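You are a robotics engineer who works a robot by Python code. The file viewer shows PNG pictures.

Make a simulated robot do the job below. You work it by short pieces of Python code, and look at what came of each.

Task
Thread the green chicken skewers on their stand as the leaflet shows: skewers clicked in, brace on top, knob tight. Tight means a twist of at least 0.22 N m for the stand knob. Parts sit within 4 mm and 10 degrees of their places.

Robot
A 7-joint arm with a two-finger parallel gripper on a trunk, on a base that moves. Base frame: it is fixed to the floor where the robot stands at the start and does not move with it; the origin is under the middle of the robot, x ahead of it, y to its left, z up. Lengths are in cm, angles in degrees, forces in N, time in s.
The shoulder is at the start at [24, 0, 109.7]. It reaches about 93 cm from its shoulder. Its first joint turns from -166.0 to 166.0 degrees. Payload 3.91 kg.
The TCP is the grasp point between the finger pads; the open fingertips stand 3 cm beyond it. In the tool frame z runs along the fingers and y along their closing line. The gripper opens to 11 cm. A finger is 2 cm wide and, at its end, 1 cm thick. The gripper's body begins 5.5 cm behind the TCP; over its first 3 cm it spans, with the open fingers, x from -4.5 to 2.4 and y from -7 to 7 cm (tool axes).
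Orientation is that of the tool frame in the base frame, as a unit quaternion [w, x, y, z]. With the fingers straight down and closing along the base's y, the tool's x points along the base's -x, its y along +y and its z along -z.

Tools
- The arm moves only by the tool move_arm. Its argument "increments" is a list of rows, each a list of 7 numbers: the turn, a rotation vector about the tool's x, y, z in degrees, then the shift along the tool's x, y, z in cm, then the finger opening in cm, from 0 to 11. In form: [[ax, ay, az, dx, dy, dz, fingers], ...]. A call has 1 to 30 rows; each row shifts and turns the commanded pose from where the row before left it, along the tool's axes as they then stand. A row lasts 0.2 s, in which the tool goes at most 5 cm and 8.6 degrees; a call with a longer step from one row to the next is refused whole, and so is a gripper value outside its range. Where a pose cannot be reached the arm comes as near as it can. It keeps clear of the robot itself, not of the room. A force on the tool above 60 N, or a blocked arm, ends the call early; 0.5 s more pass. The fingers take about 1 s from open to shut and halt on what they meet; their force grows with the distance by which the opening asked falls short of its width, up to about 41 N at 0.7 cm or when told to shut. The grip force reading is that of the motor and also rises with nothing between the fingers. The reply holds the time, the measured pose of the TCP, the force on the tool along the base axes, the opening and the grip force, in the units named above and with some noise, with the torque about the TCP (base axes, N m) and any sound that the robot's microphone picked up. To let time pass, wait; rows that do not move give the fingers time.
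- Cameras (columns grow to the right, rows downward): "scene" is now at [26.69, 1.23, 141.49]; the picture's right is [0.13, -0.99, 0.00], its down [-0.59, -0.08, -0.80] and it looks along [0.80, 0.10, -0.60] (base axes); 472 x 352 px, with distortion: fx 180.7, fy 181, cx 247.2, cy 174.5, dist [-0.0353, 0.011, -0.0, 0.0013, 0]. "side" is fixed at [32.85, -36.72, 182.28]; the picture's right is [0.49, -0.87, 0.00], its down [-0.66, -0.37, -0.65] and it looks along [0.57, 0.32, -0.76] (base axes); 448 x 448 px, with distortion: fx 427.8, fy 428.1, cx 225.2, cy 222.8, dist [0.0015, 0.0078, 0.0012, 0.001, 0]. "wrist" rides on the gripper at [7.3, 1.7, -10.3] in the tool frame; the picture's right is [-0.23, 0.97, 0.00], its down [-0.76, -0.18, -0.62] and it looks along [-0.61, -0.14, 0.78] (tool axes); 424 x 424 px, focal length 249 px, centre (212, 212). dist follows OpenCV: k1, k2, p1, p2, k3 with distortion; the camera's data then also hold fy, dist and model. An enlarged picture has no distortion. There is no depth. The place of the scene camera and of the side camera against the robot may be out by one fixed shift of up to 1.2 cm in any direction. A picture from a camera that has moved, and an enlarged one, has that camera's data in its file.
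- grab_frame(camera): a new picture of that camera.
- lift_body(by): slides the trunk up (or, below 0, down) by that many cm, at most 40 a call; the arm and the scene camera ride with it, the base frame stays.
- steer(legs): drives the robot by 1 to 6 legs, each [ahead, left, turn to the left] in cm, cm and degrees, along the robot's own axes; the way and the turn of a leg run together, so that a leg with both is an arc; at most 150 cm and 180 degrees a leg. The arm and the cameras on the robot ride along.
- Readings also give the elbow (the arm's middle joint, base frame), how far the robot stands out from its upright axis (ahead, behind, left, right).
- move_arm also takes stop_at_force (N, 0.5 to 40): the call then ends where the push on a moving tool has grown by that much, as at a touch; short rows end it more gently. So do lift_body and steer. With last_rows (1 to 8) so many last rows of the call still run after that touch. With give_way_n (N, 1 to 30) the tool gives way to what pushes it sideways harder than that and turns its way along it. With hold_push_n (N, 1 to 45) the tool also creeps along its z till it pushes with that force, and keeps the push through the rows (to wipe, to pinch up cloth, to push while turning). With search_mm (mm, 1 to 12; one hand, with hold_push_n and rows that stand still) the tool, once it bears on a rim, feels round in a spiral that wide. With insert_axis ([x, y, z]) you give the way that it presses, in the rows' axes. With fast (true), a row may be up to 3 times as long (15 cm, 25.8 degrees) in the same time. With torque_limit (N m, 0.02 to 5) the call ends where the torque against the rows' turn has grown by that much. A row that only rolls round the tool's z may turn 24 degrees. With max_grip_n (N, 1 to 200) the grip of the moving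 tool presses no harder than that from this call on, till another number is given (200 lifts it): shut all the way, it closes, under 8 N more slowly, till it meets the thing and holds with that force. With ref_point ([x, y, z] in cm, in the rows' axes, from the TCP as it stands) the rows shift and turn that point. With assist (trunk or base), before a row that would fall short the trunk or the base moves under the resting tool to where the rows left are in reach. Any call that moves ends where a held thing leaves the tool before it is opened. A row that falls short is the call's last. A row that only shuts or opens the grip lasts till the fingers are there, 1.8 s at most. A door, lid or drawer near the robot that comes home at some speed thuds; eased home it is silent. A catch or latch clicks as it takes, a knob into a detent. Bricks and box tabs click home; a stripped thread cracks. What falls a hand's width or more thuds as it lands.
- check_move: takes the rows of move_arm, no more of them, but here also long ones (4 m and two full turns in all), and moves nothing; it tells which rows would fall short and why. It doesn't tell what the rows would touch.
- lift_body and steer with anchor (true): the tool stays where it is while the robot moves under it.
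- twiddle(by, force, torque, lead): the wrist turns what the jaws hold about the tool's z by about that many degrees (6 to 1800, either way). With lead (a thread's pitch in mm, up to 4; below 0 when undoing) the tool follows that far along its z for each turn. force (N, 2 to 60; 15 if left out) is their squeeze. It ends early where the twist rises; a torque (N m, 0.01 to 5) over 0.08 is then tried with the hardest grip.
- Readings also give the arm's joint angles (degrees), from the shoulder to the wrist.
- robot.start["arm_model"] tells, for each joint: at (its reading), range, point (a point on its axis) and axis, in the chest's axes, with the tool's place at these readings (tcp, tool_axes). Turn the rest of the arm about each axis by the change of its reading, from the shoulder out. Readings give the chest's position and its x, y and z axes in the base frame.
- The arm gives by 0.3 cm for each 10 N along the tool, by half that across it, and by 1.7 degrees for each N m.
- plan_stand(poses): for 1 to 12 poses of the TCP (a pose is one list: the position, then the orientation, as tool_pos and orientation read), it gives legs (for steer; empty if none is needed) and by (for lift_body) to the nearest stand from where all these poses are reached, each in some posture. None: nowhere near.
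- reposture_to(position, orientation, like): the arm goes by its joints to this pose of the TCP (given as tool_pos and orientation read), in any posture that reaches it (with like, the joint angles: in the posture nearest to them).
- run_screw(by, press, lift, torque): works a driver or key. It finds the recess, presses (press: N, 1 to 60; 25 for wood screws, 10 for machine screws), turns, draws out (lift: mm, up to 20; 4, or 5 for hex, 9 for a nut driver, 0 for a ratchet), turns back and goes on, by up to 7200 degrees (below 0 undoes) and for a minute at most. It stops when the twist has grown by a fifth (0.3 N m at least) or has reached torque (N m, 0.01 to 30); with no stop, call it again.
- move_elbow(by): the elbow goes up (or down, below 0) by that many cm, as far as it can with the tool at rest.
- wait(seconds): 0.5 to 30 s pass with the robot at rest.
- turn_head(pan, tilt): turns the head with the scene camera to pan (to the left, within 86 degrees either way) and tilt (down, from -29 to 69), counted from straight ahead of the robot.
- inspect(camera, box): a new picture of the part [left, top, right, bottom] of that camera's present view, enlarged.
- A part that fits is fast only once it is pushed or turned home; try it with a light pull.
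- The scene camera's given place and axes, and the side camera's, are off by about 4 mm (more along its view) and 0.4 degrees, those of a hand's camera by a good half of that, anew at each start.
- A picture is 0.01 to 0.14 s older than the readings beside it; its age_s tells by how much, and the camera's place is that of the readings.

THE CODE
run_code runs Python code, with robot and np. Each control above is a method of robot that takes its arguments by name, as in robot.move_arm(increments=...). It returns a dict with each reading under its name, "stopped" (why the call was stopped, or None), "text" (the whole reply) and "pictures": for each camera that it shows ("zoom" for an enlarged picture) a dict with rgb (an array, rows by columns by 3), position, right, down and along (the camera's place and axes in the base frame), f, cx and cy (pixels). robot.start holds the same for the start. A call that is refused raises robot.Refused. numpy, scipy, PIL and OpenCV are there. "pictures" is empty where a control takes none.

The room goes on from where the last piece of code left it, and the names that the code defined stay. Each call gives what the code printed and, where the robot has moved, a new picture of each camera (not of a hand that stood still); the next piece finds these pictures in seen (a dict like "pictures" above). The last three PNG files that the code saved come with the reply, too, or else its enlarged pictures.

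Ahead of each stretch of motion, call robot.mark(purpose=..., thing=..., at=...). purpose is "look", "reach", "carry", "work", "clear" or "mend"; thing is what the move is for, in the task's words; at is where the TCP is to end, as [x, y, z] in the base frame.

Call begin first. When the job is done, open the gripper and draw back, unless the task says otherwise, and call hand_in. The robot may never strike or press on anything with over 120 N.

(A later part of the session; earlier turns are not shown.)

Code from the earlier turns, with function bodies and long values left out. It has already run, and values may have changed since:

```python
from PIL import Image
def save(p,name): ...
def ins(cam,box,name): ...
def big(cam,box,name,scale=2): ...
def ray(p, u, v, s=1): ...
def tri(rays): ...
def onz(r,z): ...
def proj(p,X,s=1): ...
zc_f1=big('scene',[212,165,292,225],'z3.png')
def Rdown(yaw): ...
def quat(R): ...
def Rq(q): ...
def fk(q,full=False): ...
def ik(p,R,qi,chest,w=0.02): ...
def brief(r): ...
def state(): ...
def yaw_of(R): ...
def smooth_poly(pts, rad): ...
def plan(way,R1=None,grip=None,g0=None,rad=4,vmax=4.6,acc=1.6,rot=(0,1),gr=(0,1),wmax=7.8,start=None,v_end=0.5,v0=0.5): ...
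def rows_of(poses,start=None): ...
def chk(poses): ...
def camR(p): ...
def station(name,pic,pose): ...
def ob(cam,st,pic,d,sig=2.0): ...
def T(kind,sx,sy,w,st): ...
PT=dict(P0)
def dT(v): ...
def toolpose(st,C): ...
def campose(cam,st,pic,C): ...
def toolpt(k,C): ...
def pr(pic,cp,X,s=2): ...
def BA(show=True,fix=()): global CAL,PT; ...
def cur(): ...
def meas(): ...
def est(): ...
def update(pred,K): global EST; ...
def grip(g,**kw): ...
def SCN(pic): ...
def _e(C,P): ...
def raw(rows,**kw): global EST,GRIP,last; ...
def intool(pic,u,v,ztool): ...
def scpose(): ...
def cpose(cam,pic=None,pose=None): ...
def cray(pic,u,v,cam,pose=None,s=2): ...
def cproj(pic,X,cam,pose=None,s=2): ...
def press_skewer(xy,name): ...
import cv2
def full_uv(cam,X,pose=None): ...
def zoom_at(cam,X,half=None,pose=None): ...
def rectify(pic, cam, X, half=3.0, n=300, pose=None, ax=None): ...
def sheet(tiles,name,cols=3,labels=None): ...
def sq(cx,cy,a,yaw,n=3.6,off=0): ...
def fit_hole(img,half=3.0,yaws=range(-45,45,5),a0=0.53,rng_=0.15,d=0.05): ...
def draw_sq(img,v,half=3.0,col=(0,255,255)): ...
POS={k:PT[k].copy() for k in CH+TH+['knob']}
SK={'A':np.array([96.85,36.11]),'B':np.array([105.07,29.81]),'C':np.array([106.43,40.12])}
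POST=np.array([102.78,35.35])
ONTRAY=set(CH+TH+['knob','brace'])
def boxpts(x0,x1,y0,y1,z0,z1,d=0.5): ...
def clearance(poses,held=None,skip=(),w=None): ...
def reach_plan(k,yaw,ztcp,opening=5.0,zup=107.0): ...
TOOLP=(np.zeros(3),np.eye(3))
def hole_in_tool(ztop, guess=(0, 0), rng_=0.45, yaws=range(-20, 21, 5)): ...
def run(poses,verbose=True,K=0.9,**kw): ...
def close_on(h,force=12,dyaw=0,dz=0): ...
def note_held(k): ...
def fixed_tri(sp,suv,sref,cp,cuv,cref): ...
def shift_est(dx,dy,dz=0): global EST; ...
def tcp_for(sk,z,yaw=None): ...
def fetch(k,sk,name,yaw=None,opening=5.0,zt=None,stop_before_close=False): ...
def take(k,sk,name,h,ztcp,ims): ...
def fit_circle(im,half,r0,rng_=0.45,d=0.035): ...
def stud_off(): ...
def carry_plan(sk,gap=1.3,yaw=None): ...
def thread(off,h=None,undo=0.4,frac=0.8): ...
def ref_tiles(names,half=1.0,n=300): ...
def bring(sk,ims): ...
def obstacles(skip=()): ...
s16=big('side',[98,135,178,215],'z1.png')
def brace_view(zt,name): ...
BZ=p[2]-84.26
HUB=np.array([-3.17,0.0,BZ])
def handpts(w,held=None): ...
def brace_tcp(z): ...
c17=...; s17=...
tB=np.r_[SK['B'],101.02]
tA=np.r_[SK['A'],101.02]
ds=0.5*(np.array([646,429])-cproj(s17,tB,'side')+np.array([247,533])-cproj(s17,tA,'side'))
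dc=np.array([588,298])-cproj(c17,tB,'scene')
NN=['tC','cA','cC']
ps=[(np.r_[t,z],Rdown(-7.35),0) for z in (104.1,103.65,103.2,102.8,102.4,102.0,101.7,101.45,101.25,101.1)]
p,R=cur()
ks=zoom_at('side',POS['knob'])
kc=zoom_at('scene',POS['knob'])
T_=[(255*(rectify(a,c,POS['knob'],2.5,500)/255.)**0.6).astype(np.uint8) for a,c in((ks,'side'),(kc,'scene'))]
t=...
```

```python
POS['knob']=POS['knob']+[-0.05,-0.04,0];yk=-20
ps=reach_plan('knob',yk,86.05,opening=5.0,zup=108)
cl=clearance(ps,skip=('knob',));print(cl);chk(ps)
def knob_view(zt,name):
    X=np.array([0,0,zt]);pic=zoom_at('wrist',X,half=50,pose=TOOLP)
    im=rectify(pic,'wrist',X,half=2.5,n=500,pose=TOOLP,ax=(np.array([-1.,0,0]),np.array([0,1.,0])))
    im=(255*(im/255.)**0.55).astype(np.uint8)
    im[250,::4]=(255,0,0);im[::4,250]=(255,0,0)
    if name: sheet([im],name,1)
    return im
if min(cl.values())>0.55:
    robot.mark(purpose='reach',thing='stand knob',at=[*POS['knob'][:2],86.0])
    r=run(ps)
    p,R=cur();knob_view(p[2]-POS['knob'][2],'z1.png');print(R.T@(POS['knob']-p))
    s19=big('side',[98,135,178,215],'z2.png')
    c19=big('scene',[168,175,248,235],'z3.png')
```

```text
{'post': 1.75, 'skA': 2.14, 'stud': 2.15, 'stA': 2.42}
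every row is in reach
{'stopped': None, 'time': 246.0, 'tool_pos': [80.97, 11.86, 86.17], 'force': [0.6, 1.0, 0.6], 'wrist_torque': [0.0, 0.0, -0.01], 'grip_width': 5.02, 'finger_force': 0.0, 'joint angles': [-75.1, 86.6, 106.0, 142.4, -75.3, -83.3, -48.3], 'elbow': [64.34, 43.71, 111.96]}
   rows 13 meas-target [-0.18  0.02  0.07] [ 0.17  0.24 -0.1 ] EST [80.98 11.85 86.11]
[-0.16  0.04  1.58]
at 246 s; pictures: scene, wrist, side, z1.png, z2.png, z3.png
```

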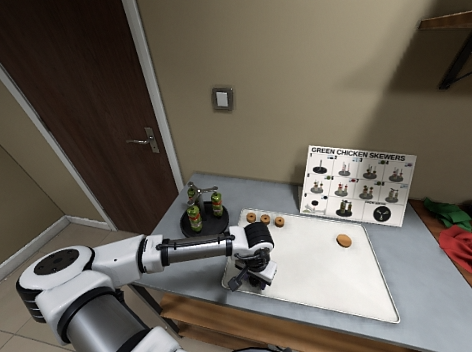

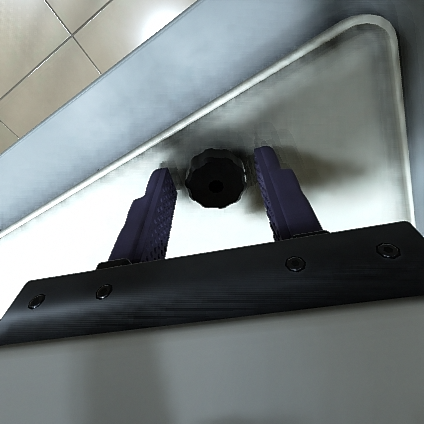

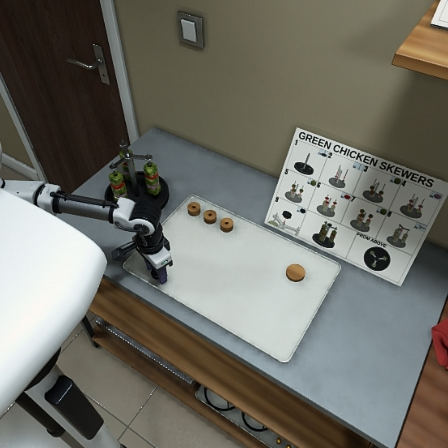

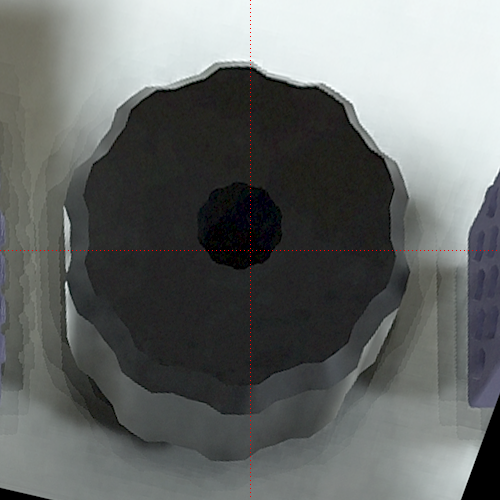

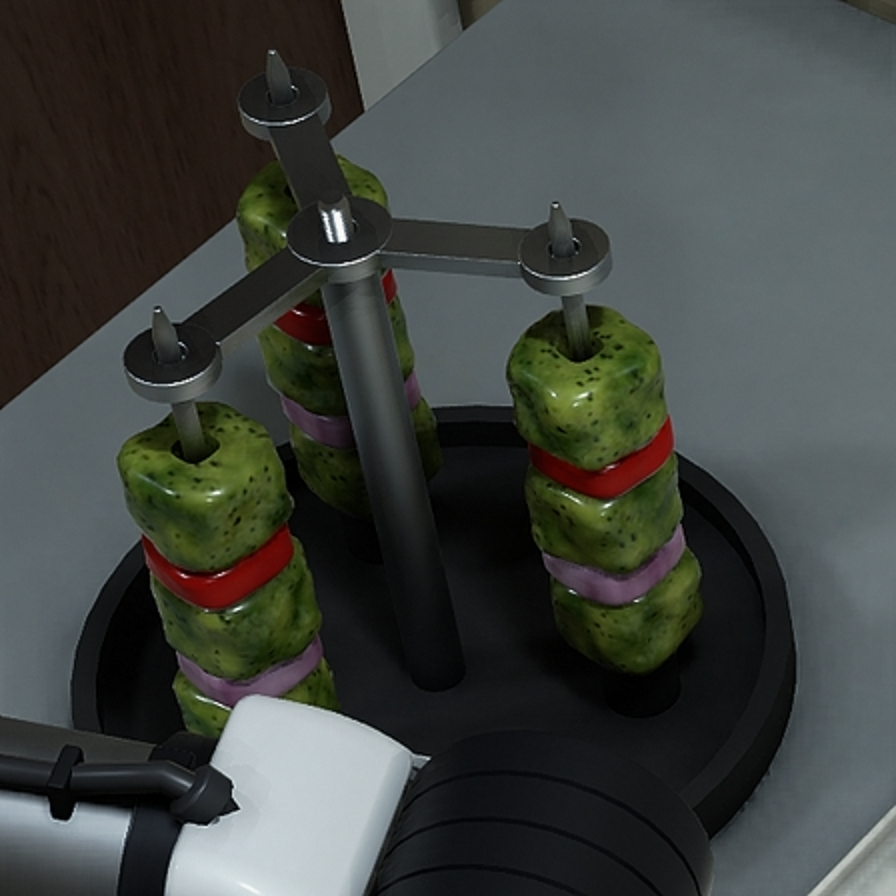

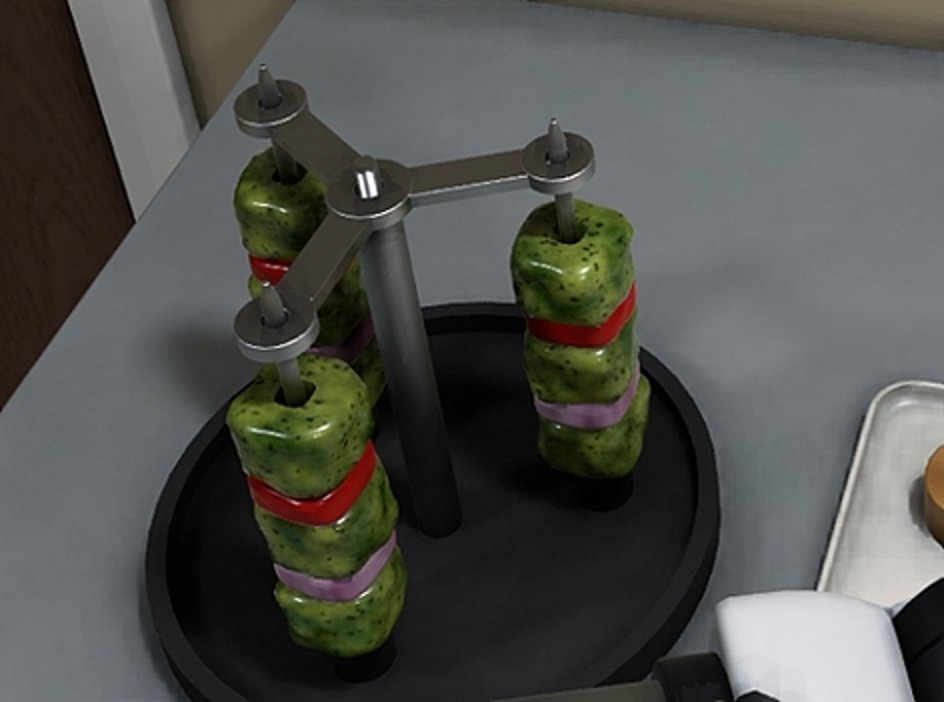

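```python
p,R=cur();g=p+R@np.array([-0.17,0.08,0]);g[2]=86.0
r=run([(g,Rdown(yk),4.2),(g,Rdown(yk),0)],max_grip_n=25)
p,R=cur();KZ=p[2]-POS['knob'][2];print(KZ);im=knob_view(KZ,'z1.png')
```

```text
{'stopped': None, 'time': 247.3, 'tool_pos': [81.13, 11.76, 85.99], 'force': [-0.7, -0.5, 0.2], 'wrist_torque': [-0.01, 0.02, 0.03], 'grip_width': 3.35, 'finger_force': 22.2, 'joint angles': [-75.1, 86.3, 105.9, 141.8, -75.4, -83.0, -48.2], 'elbow': [64.75, 43.96, 112.1]}
   rows 2 meas-target [-0.01 -0.05 -0.  ] [-0.22  0.21  0.33] EST [81.16 11.82 86.  ]
1.4605050727081448
at 247 s; pictures: scene, wrist, side, z1.png
```

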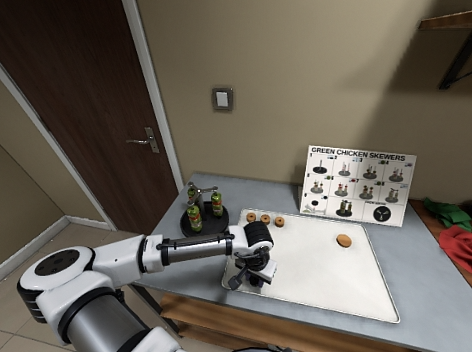

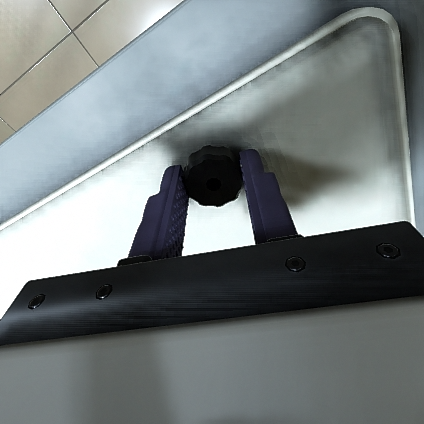

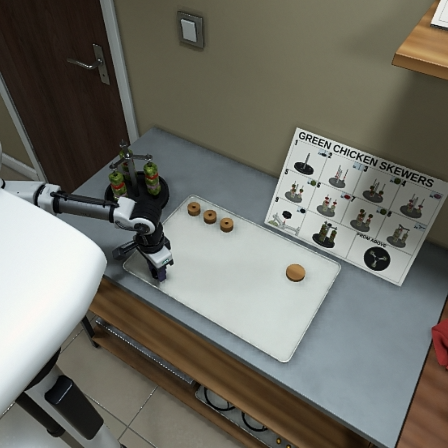

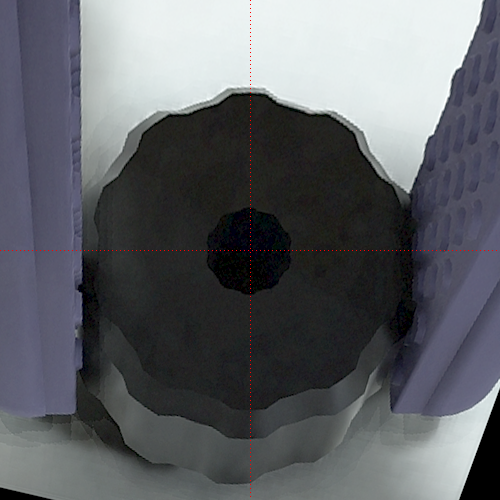

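```python
ONTRAY.discard('knob');KB=KZ+2.04
p,R=cur();end=np.r_[POST,100.63+1.1+KB];d=end[:2]-p[:2];L=np.linalg.norm(d);d/=L
ps=plan([np.r_[p[:2],p[2]+6.5],np.r_[p[:2]+d*(L-12),108.6],np.r_[end[:2],108.6],end],Rdown(yk),rad=[4,6,2.6],acc=1.1,v_end=0.3)
cl=clearance(ps,held=KB,w=3.35);print(cl,len(ps));chk(ps)
if min(cl.values())>0.8:
    robot.mark(purpose='carry',thing='stand knob',at=[*POST,104.1])
    r=run(ps)
    NN=['tA','tB','tC'];T_=ref_tiles(NN);T_.append(cv2.resize(knob_view(KZ,None),(300,300)));sheet(T_,'z1.png',4,NN+['knob'])
    s20=big('side',[90,115,170,195],'z2.png')
    c20=big('scene',[165,160,245,220],'z3.png')
```

```text
{'stud': 1.08, 'post': 2.91, 'skC': 3.17, 'skB': 3.37} 14
every row is in reach
{'stopped': None, 'time': 250.5, 'tool_pos': [102.74, 35.2, 105.36], 'force': [-0.3, 0.4, 0.1], 'wrist_torque': [0.0, 0.01, 0.02], 'grip_width': 3.35, 'finger_force': 22.2, 'joint angles': [-70.0, 97.0, 81.8, 86.4, -96.2, -98.4, 3.1], 'elbow': [67.89, 42.32, 120.1]}
   rows 14 meas-target [ 0.   -0.2   0.13] [ 0.23 -0.2  -0.28] EST [102.78  35.17 105.34]
at 251 s; pictures: scene, wrist, side, z1.png, z2.png, z3.png
```

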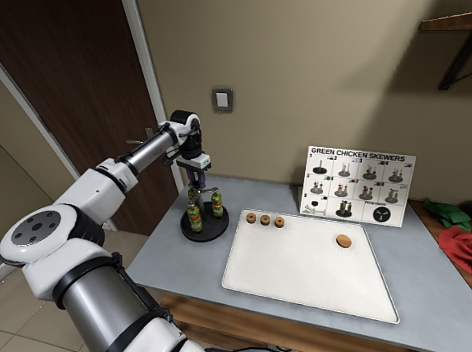

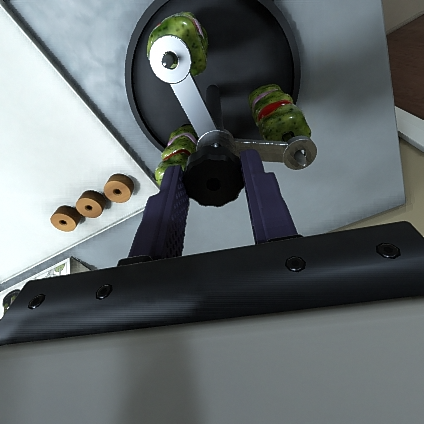

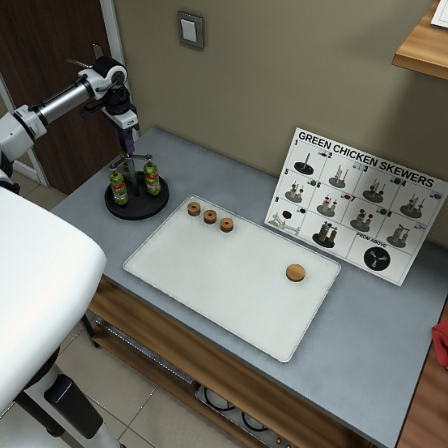

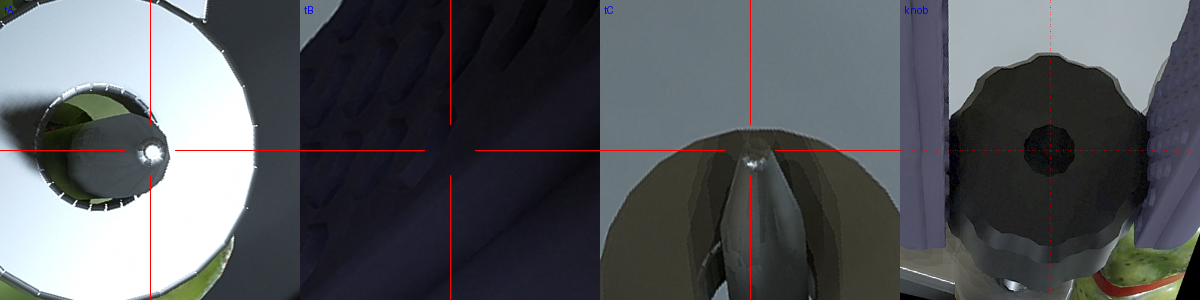

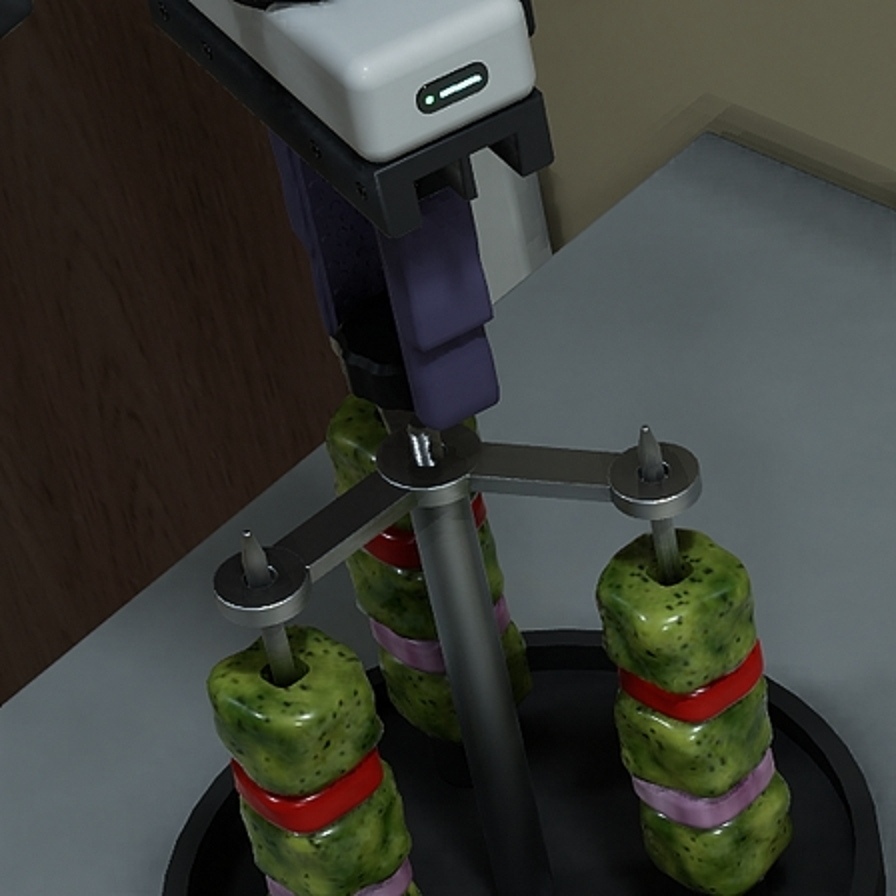

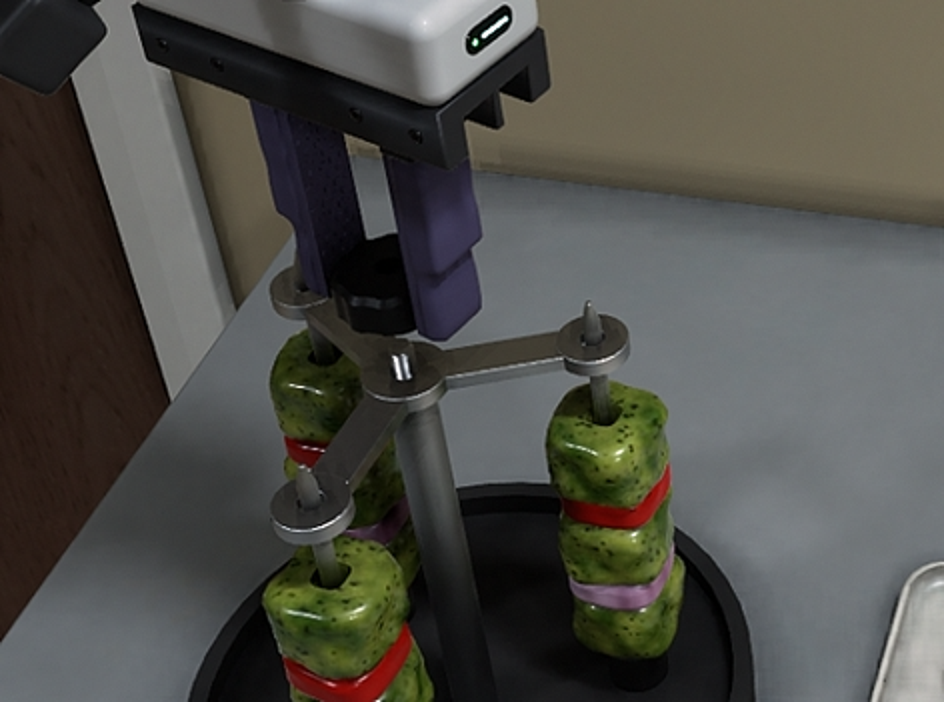

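```python
shift_est(0.01,0.025);p,R=cur();t=p[:2]+0.75*(POST-p[:2])
r=run([(np.r_[t,104.85],Rdown(yk),0),(np.r_[t,104.4],Rdown(yk),0)])
NN=['tA','tB','tC'];T_=ref_tiles(NN);sheet(T_,'z1.png',3,NN)
```

```text
{'stopped': None, 'time': 251.5, 'tool_pos': [102.89, 35.3, 104.37], 'force': [0.5, -0.4, -0.6], 'wrist_torque': [0.03, 0.04, 0.0], 'grip_width': 3.35, 'finger_force': 22.7, 'joint angles': [-70.2, 96.6, 82.9, 86.3, -96.3, -97.2, 3.0], 'elbow': [67.65, 42.09, 119.86]}
   rows 2 meas-target [ 0.13 -0.06 -0.08] [-0.13 -0.24  0.14] EST [102.9   35.26 104.33]
at 251 s; pictures: scene, wrist, side, z1.png
```

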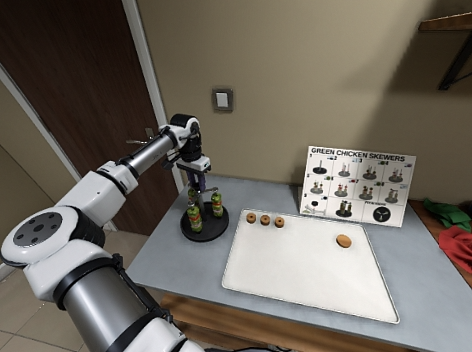

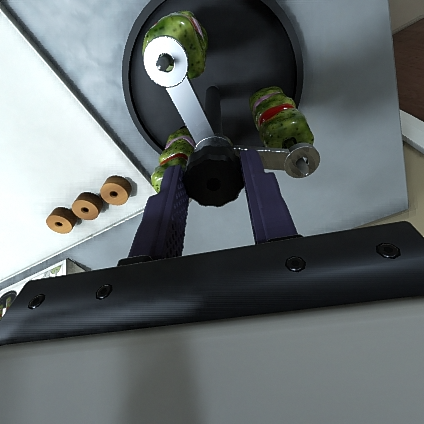

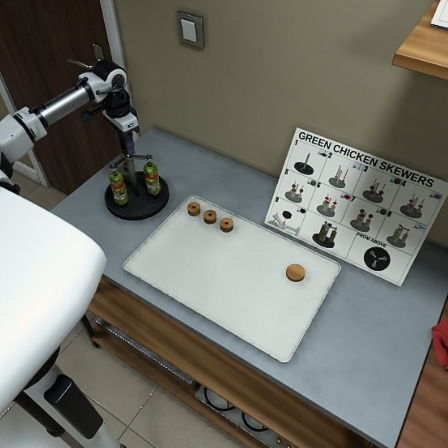

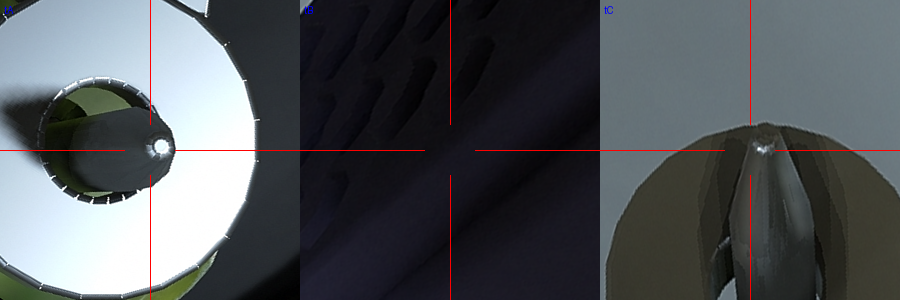

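```python
shift_est(-0.04,0.08);p,R=cur();t=p[:2]+[-0.05,0.0]
robot.mark(purpose='work',thing='stand knob',at=[*POST,103.0])
ps=[(np.r_[t,z],Rdown(yk),0) for z in (104.15,104.0,103.85,103.7,103.55,103.4,103.25,103.1,102.95,102.8)]
r=run(ps,stop_at_force=5)
NN=['tA','tB','tC'];T_=ref_tiles(NN);T_.append(cv2.resize(knob_view(KZ,None),(300,300)));sheet(T_,'z1.png',4,NN+['knob'])
c21=big('scene',[165,160,245,220],'z3.png')
```

```text
{'stopped': "stopped in row 7: the force on the tool changed by as much as was asked; the commanded pose now lies on the row's line, as far along as the tool got", 'time': 253.4, 'tool_pos': [102.8, 35.42, 103.56], 'force': [0.2, 0.7, 0.3], 'wrist_torque': [-0.01, 0.02, -0.03], 'grip_width': 3.35, 'finger_force': 21.9, 'joint angles': [-70.2, 95.9, 83.4, 86.5, -95.8, -97.1, 3.0], 'elbow': [67.92, 42.27, 119.32]}
  >> ["stopped in row 7: the force on the tool changed by as much as was asked; the commanded pose now lies on the row's line, as far along as the tool got"]
   rows 10 meas-target [-0.03  0.05  0.68] [-0.21  0.28  0.21] EST [102.79  35.38 103.48]
at 253 s; pictures: scene, wrist, side, z1.png, z3.png
```

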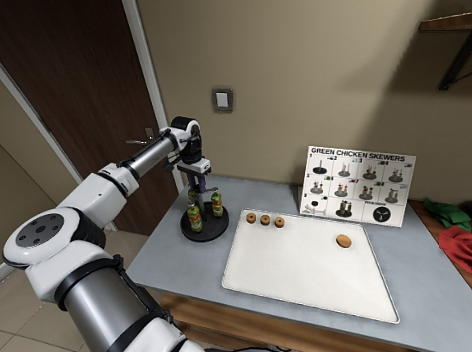

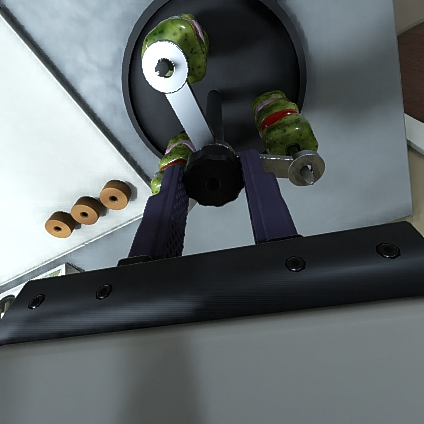

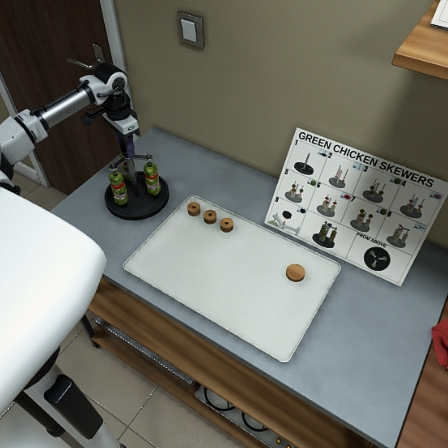

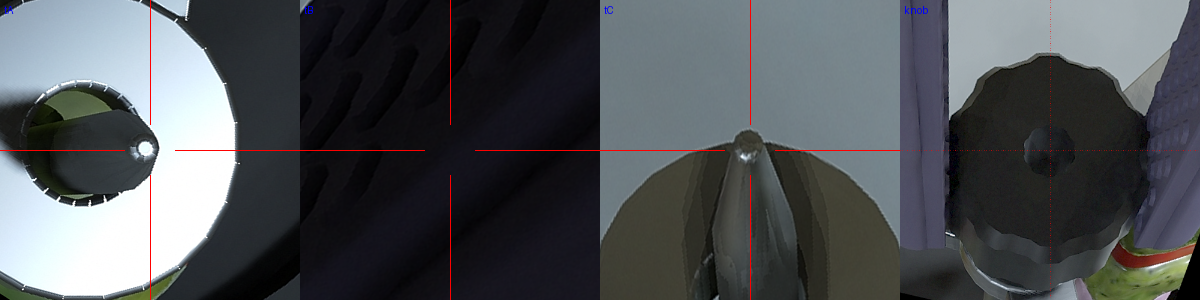

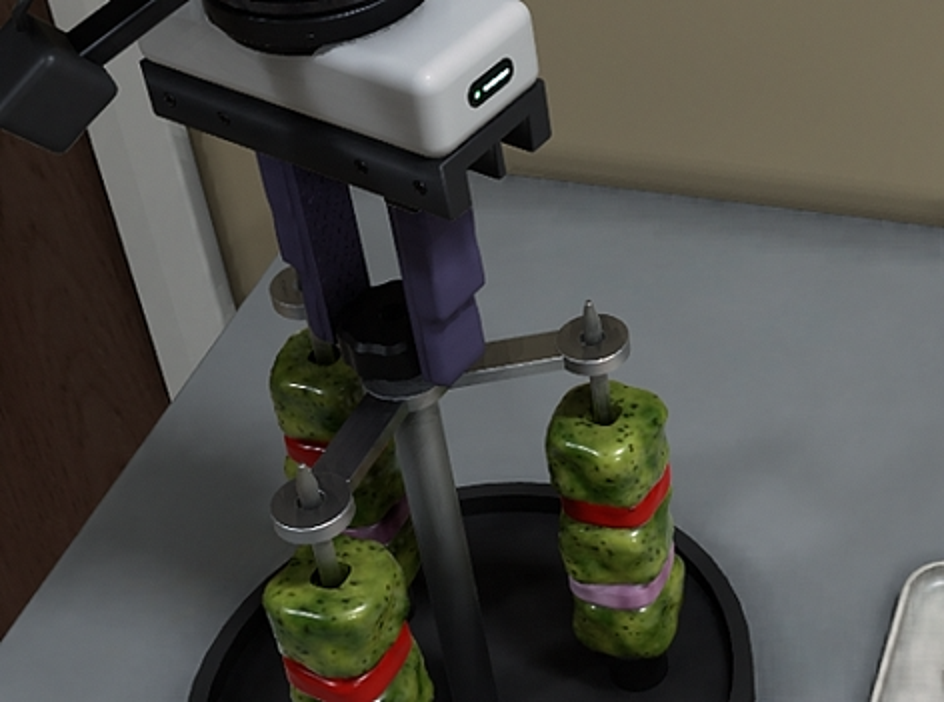

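```python
robot.mark(purpose='work',thing='stand knob',at=[*POST,102.9])
r=raw([[0,0,0,0,0,0.12,0]])
r=robot.twiddle(by=720,force=15,torque=0.3,lead=1.25);last=r;print(r['text']);EST=est();print(EST[0],yaw_of(EST[1]))
s22=big('side',[90,115,170,195],'z2.png')
c22=big('scene',[165,160,245,220],'z3.png')
im=knob_view(KZ,'z1.png')
```

```text
{'stopped': None, 'time': 253.8, 'tool_pos': [102.8, 35.43, 103.56], 'force': [0.3, -2.0, 2.3], 'wrist_torque': [0.0, 0.04, 0.05], 'grip_width': 3.35, 'finger_force': 21.7} EST [102.79  35.39 103.48]
time: 304.7
tool_pos: [102.75, 35.47, 103.44]
orientation: [-0.008, 0.179, 0.984, -0.001]
force: [0.2, -0.3, 0.6]
mean force: [0.05, -0.09, -0.18]
wrist_torque: [0.01, 0.0, 0.02]
grip_width: 5.17
finger_force: 0.0
joint angles: [-64.9, 78.8, 64.2, 86.2, -76.0, -115.2, 5.0]
elbow: [70.09, 40.58, 109.7]
trunk travel left (down, up): [-66.8, 1.5]
robot x, y, heading: [28.44, 9.82, 0.3]
stands out: [79.4, 34.0, 38.0, 34.0]
chest position: [42.4, 9.83, 115.32]
chest axes: [[1.0, 0.0029, 0.0], [-0.0029, 1.0, 0.0], [0.0, 0.0, 1.0]]
head pan, tilt: [7.2, 36.7]
fingers rolled: 720.0
strokes: 6
[102.8   35.37 103.37] -20.545703118547372
at 305 s; pictures: scene, wrist, side, z2.png, z3.png, z1.png
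```

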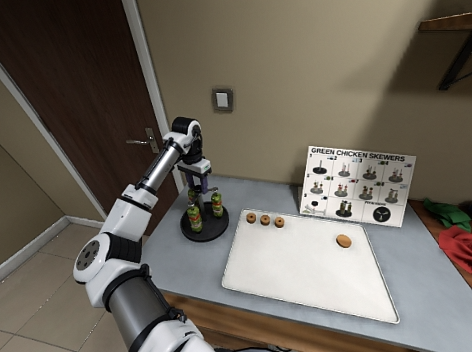

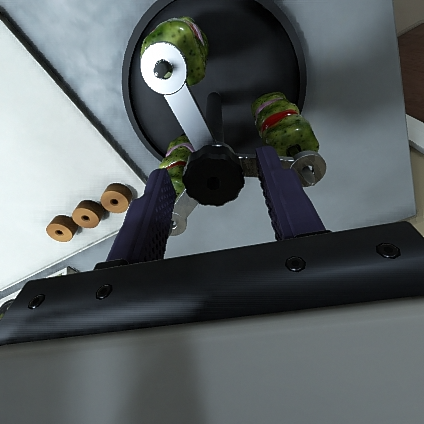

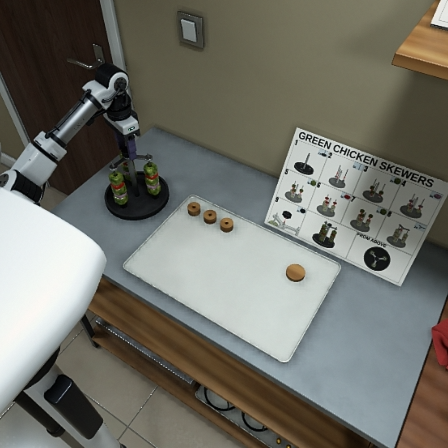

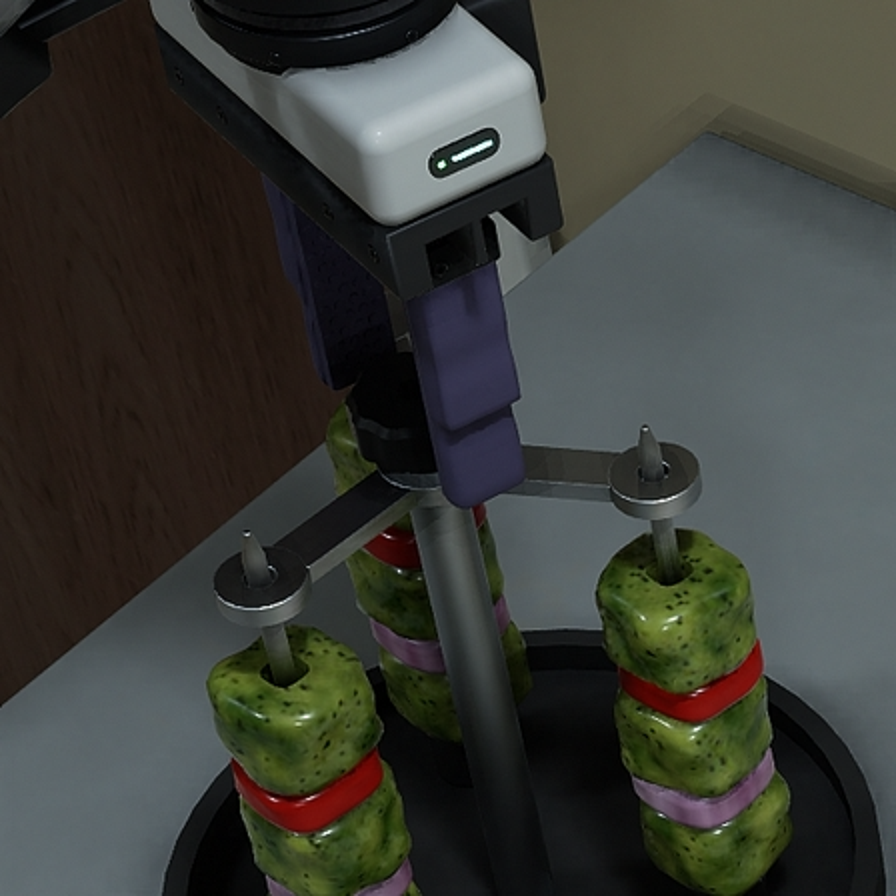

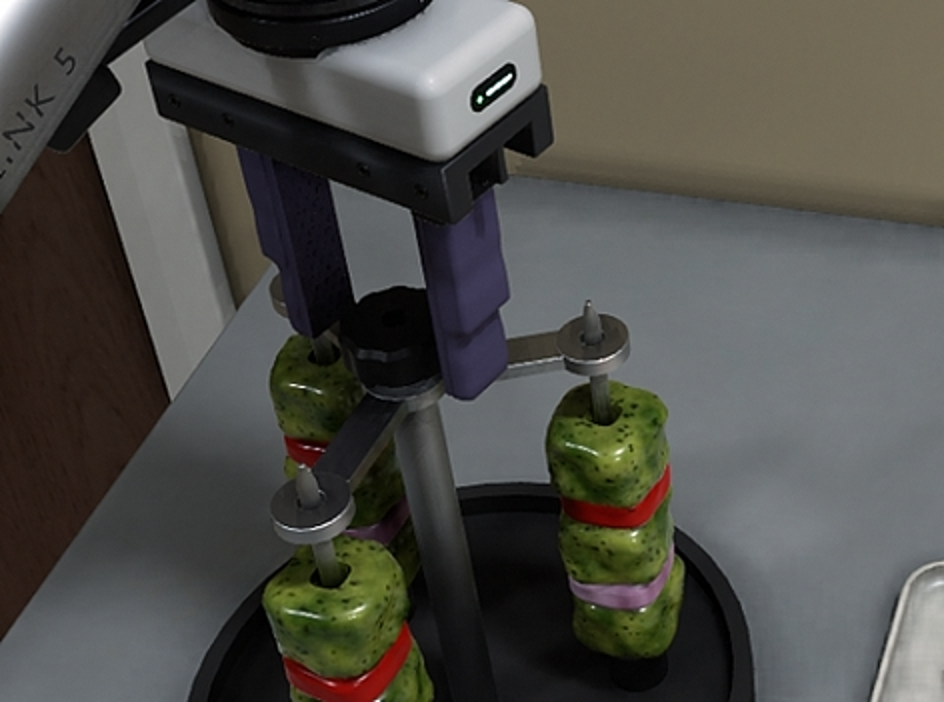

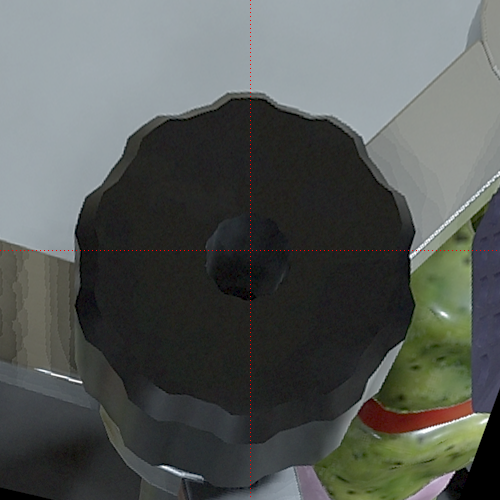

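```python
robot.mark(purpose='work',thing='stand knob',at=[*POST,103.0])
r=robot.twiddle(by=1200,force=15,torque=0.3,lead=1.25);last=r;print(r['text']);EST=est();print(EST[0],yaw_of(EST[1]))
s23=big('side',[90,115,170,195],'z2.png')
c23=big('scene',[165,160,245,220],'z3.png')
im=knob_view(KZ,'z1.png')
```

```text
time: 365.9
tool_pos: [102.91, 35.29, 103.16]
orientation: [-0.011, 0.067, 0.998, 0.0]
force: [0.3, 0.8, 0.7]
mean force: [-0.14, 0.22, -0.12]
wrist_torque: [0.0, 0.0, 0.02]
grip_width: 5.22
finger_force: 0.0
joint angles: [-64.6, 78.3, 63.9, 86.0, -75.4, -115.8, -7.7]
elbow: [70.38, 40.86, 109.48]
trunk travel left (down, up): [-66.8, 1.5]
robot x, y, heading: [28.44, 9.82, 0.3]
stands out: [79.5, 34.0, 37.9, 34.0]
chest position: [42.4, 9.83, 115.32]
chest axes: [[1.0, 0.0029, 0.0], [-0.0029, 1.0, 0.0], [0.0, 0.0, 1.0]]
head pan, tilt: [7.2, 36.7]
fingers rolled: 754.0
strokes: 7
stopped: the twist at the wrist rose to the torque asked for
[102.86  35.26 103.09] -7.636748619106159
at 366 s; pictures: scene, wrist, side, z2.png, z3.png, z1.png
```

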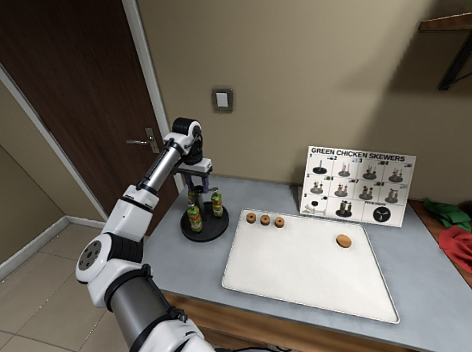

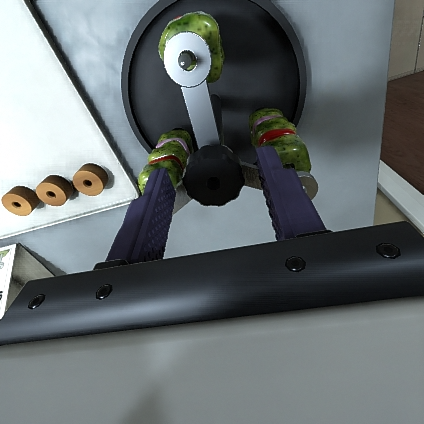

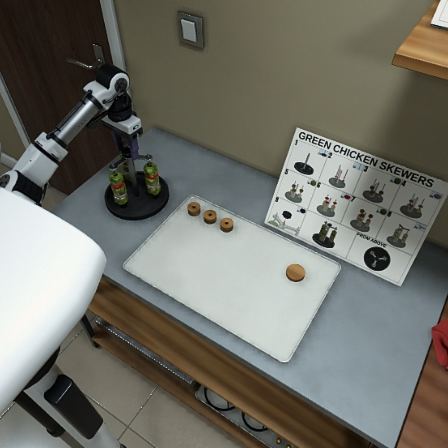

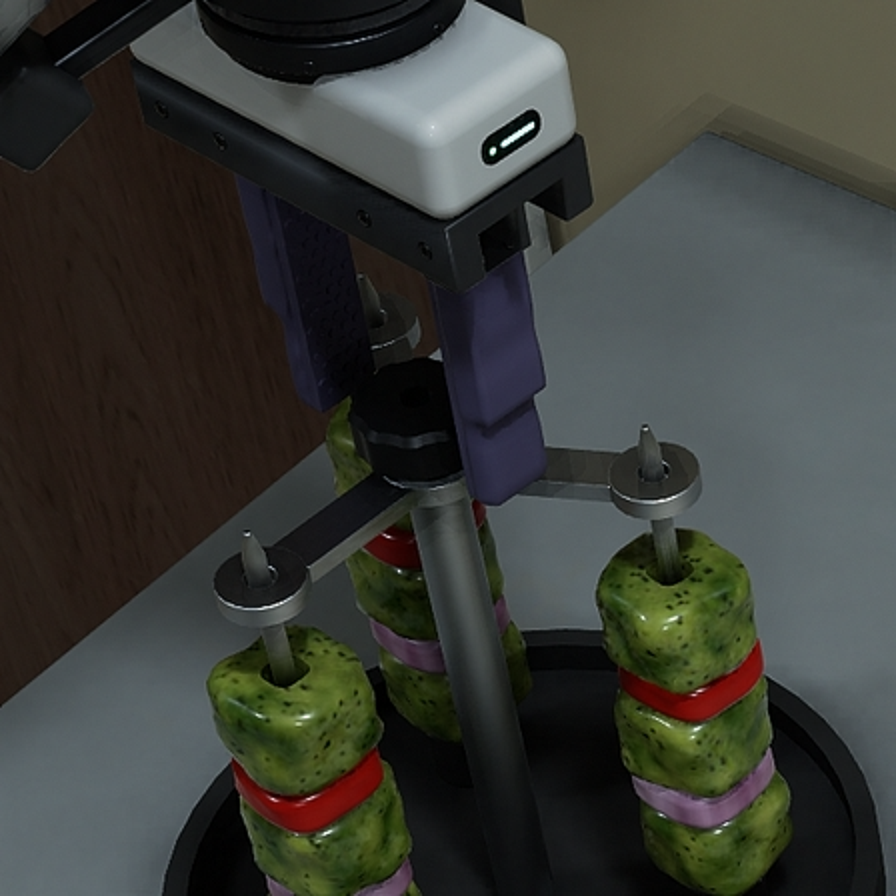

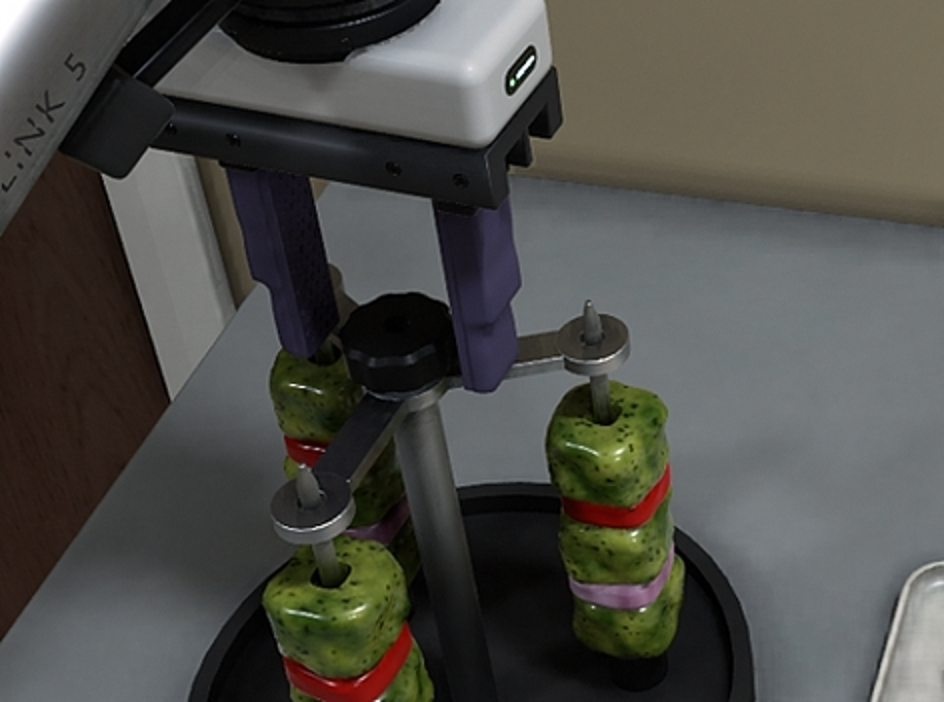

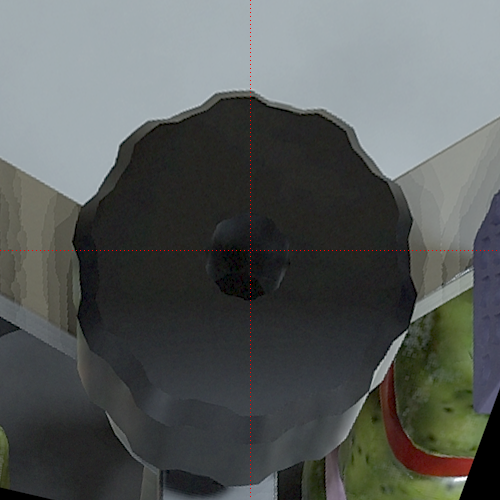

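```python
GRIP=5.2
p,R=cur()
ps=plan([[p[0],p[1],110.0],[88,27,112.5]],Rdown(-7.3),rad=3.5,grip=8,gr=(0.4,1),acc=1.3)
print(clearance(ps));t=robot.check_move(increments=rows_of(ps))['text'];print(t)
if 'every row is in reach' in t:
    robot.mark(purpose='clear',thing='stand knob',at=[88,27,112.5])
    r=run(ps)
    s24=big('side',[98,138,182,222],'z1.png')
    c24=big('scene',[165,178,253,244],'z2.png')
    w24=big('wrist',[190,130,350,290],'z3.png')
```

```text
{'stud': 2.16, 'skB': 2.17, 'skC': 2.28, 'post': 2.44}
every row is in reach
{'stopped': None, 'time': 368.6, 'tool_pos': [88.01, 26.79, 112.7], 'force': [-0.1, 0.7, 0.4], 'wrist_torque': [0.0, 0.06, -0.02], 'grip_width': 7.98, 'finger_force': 0.1, 'joint angles': [-86.9, 104.1, 69.6, 117.3, -112.3, -100.9, -28.0], 'elbow': [57.45, 44.13, 125.07]}
   rows 8 meas-target [ 0.03 -0.18  0.12] [-0.06  0.09  0.32] EST [ 88.03  26.84 112.6 ]
at 369 s; pictures: scene, wrist, side, z1.png, z2.png, z3.png
```

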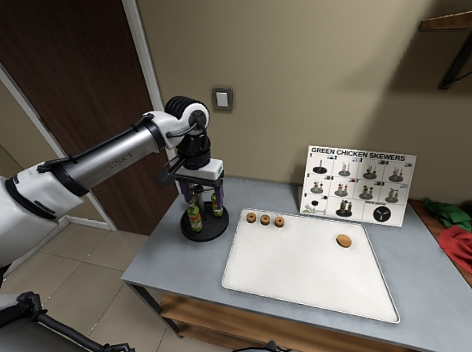

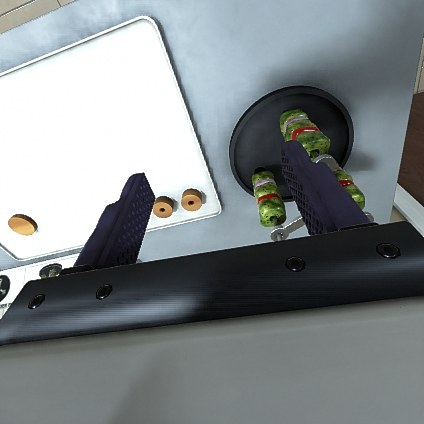

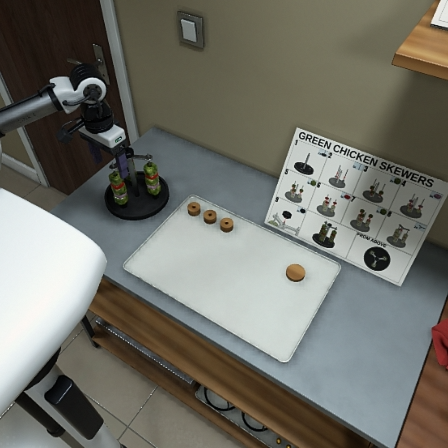

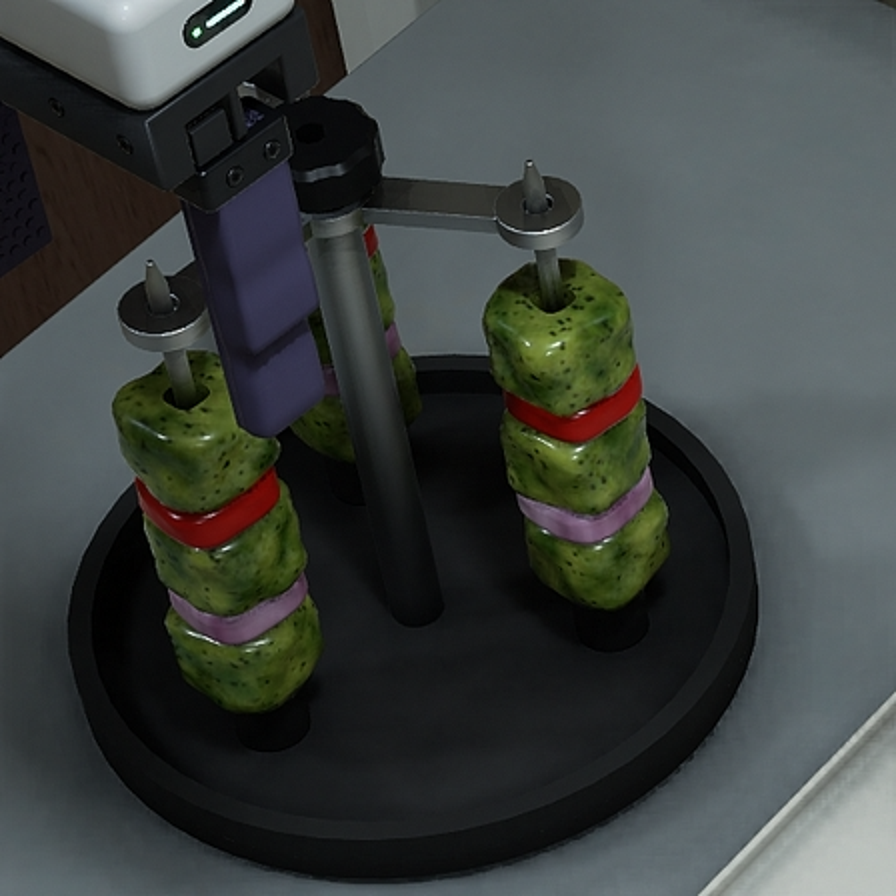

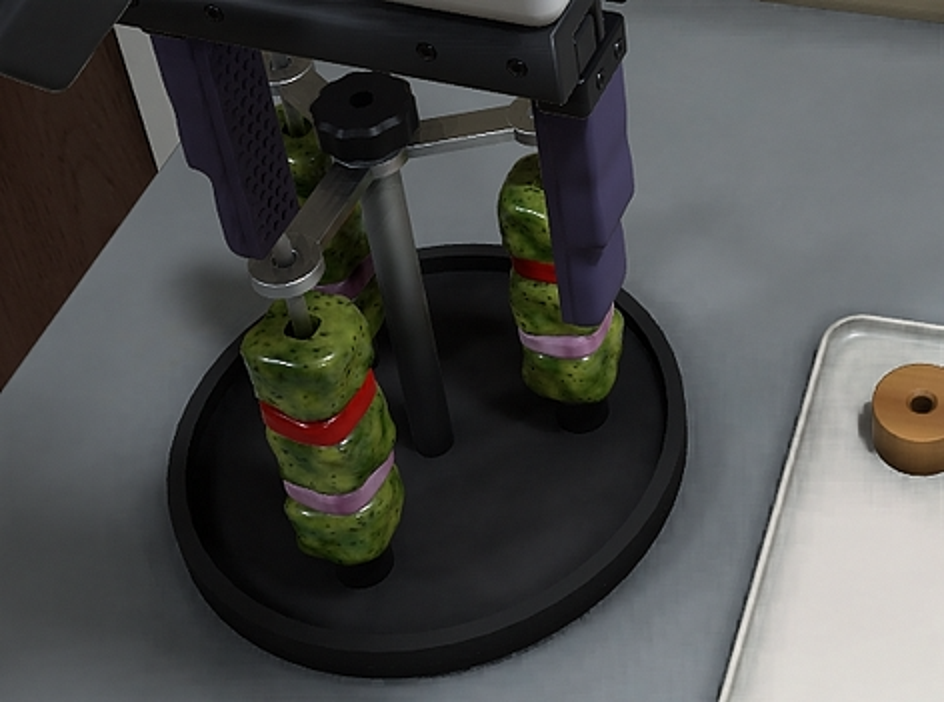

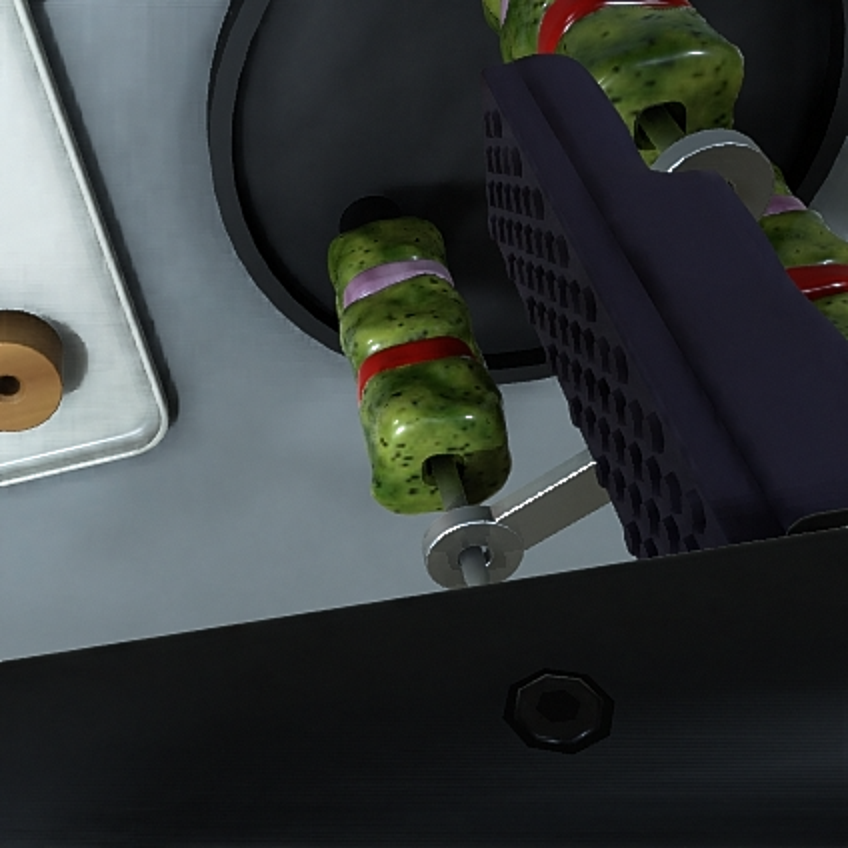

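```python
def on_axis(pic,cam,u,v,xy):
    o,d=cray(pic,u,v,cam);t=((np.array(xy)-o[:2])@d[:2])/(d[:2]@d[:2]);X=o+t*d;return round(X[2],2),round(float(np.linalg.norm(X[:2]-xy)),2)
print('knob top (expect 101.46)',on_axis(s24,'side',311,134,POST),on_axis(c24,'scene',361,99,POST))
print('brace top (expect 99.42)',on_axis(s24,'side',539,204,SK['B']),on_axis(s24,'side',163,303,SK['A']),on_axis(s19,'side',283,95,SK['C']))
print('top chicken (expect 96.25)',on_axis(s24,'side',555,297,SK['B']),on_axis(s24,'side',186,395,SK['A']),on_axis(s16,'side',307,188,SK['C']))
print('tips (101.0)',on_axis(s24,'side',529,162,SK['B']),on_axis(s24,'side',150,263,SK['A']))
```

```text
knob top (expect 101.46) (np.float64(101.41), 0.0) (np.float64(101.39), 0.0)
brace top (expect 99.42) (np.float64(99.56), 0.06) (np.float64(99.59), 0.02) (np.float64(99.54), 0.03)
top chicken (expect 96.25) (np.float64(96.19), 0.05) (np.float64(96.26), 0.01) (np.float64(96.3), 0.1)
tips (101.0) (np.float64(101.05), 0.0) (np.float64(101.02), 0.04)
at 369 s; pictures: none, as the robot has not moved
```

Request:
hand_in()

```text
Handed in.
```

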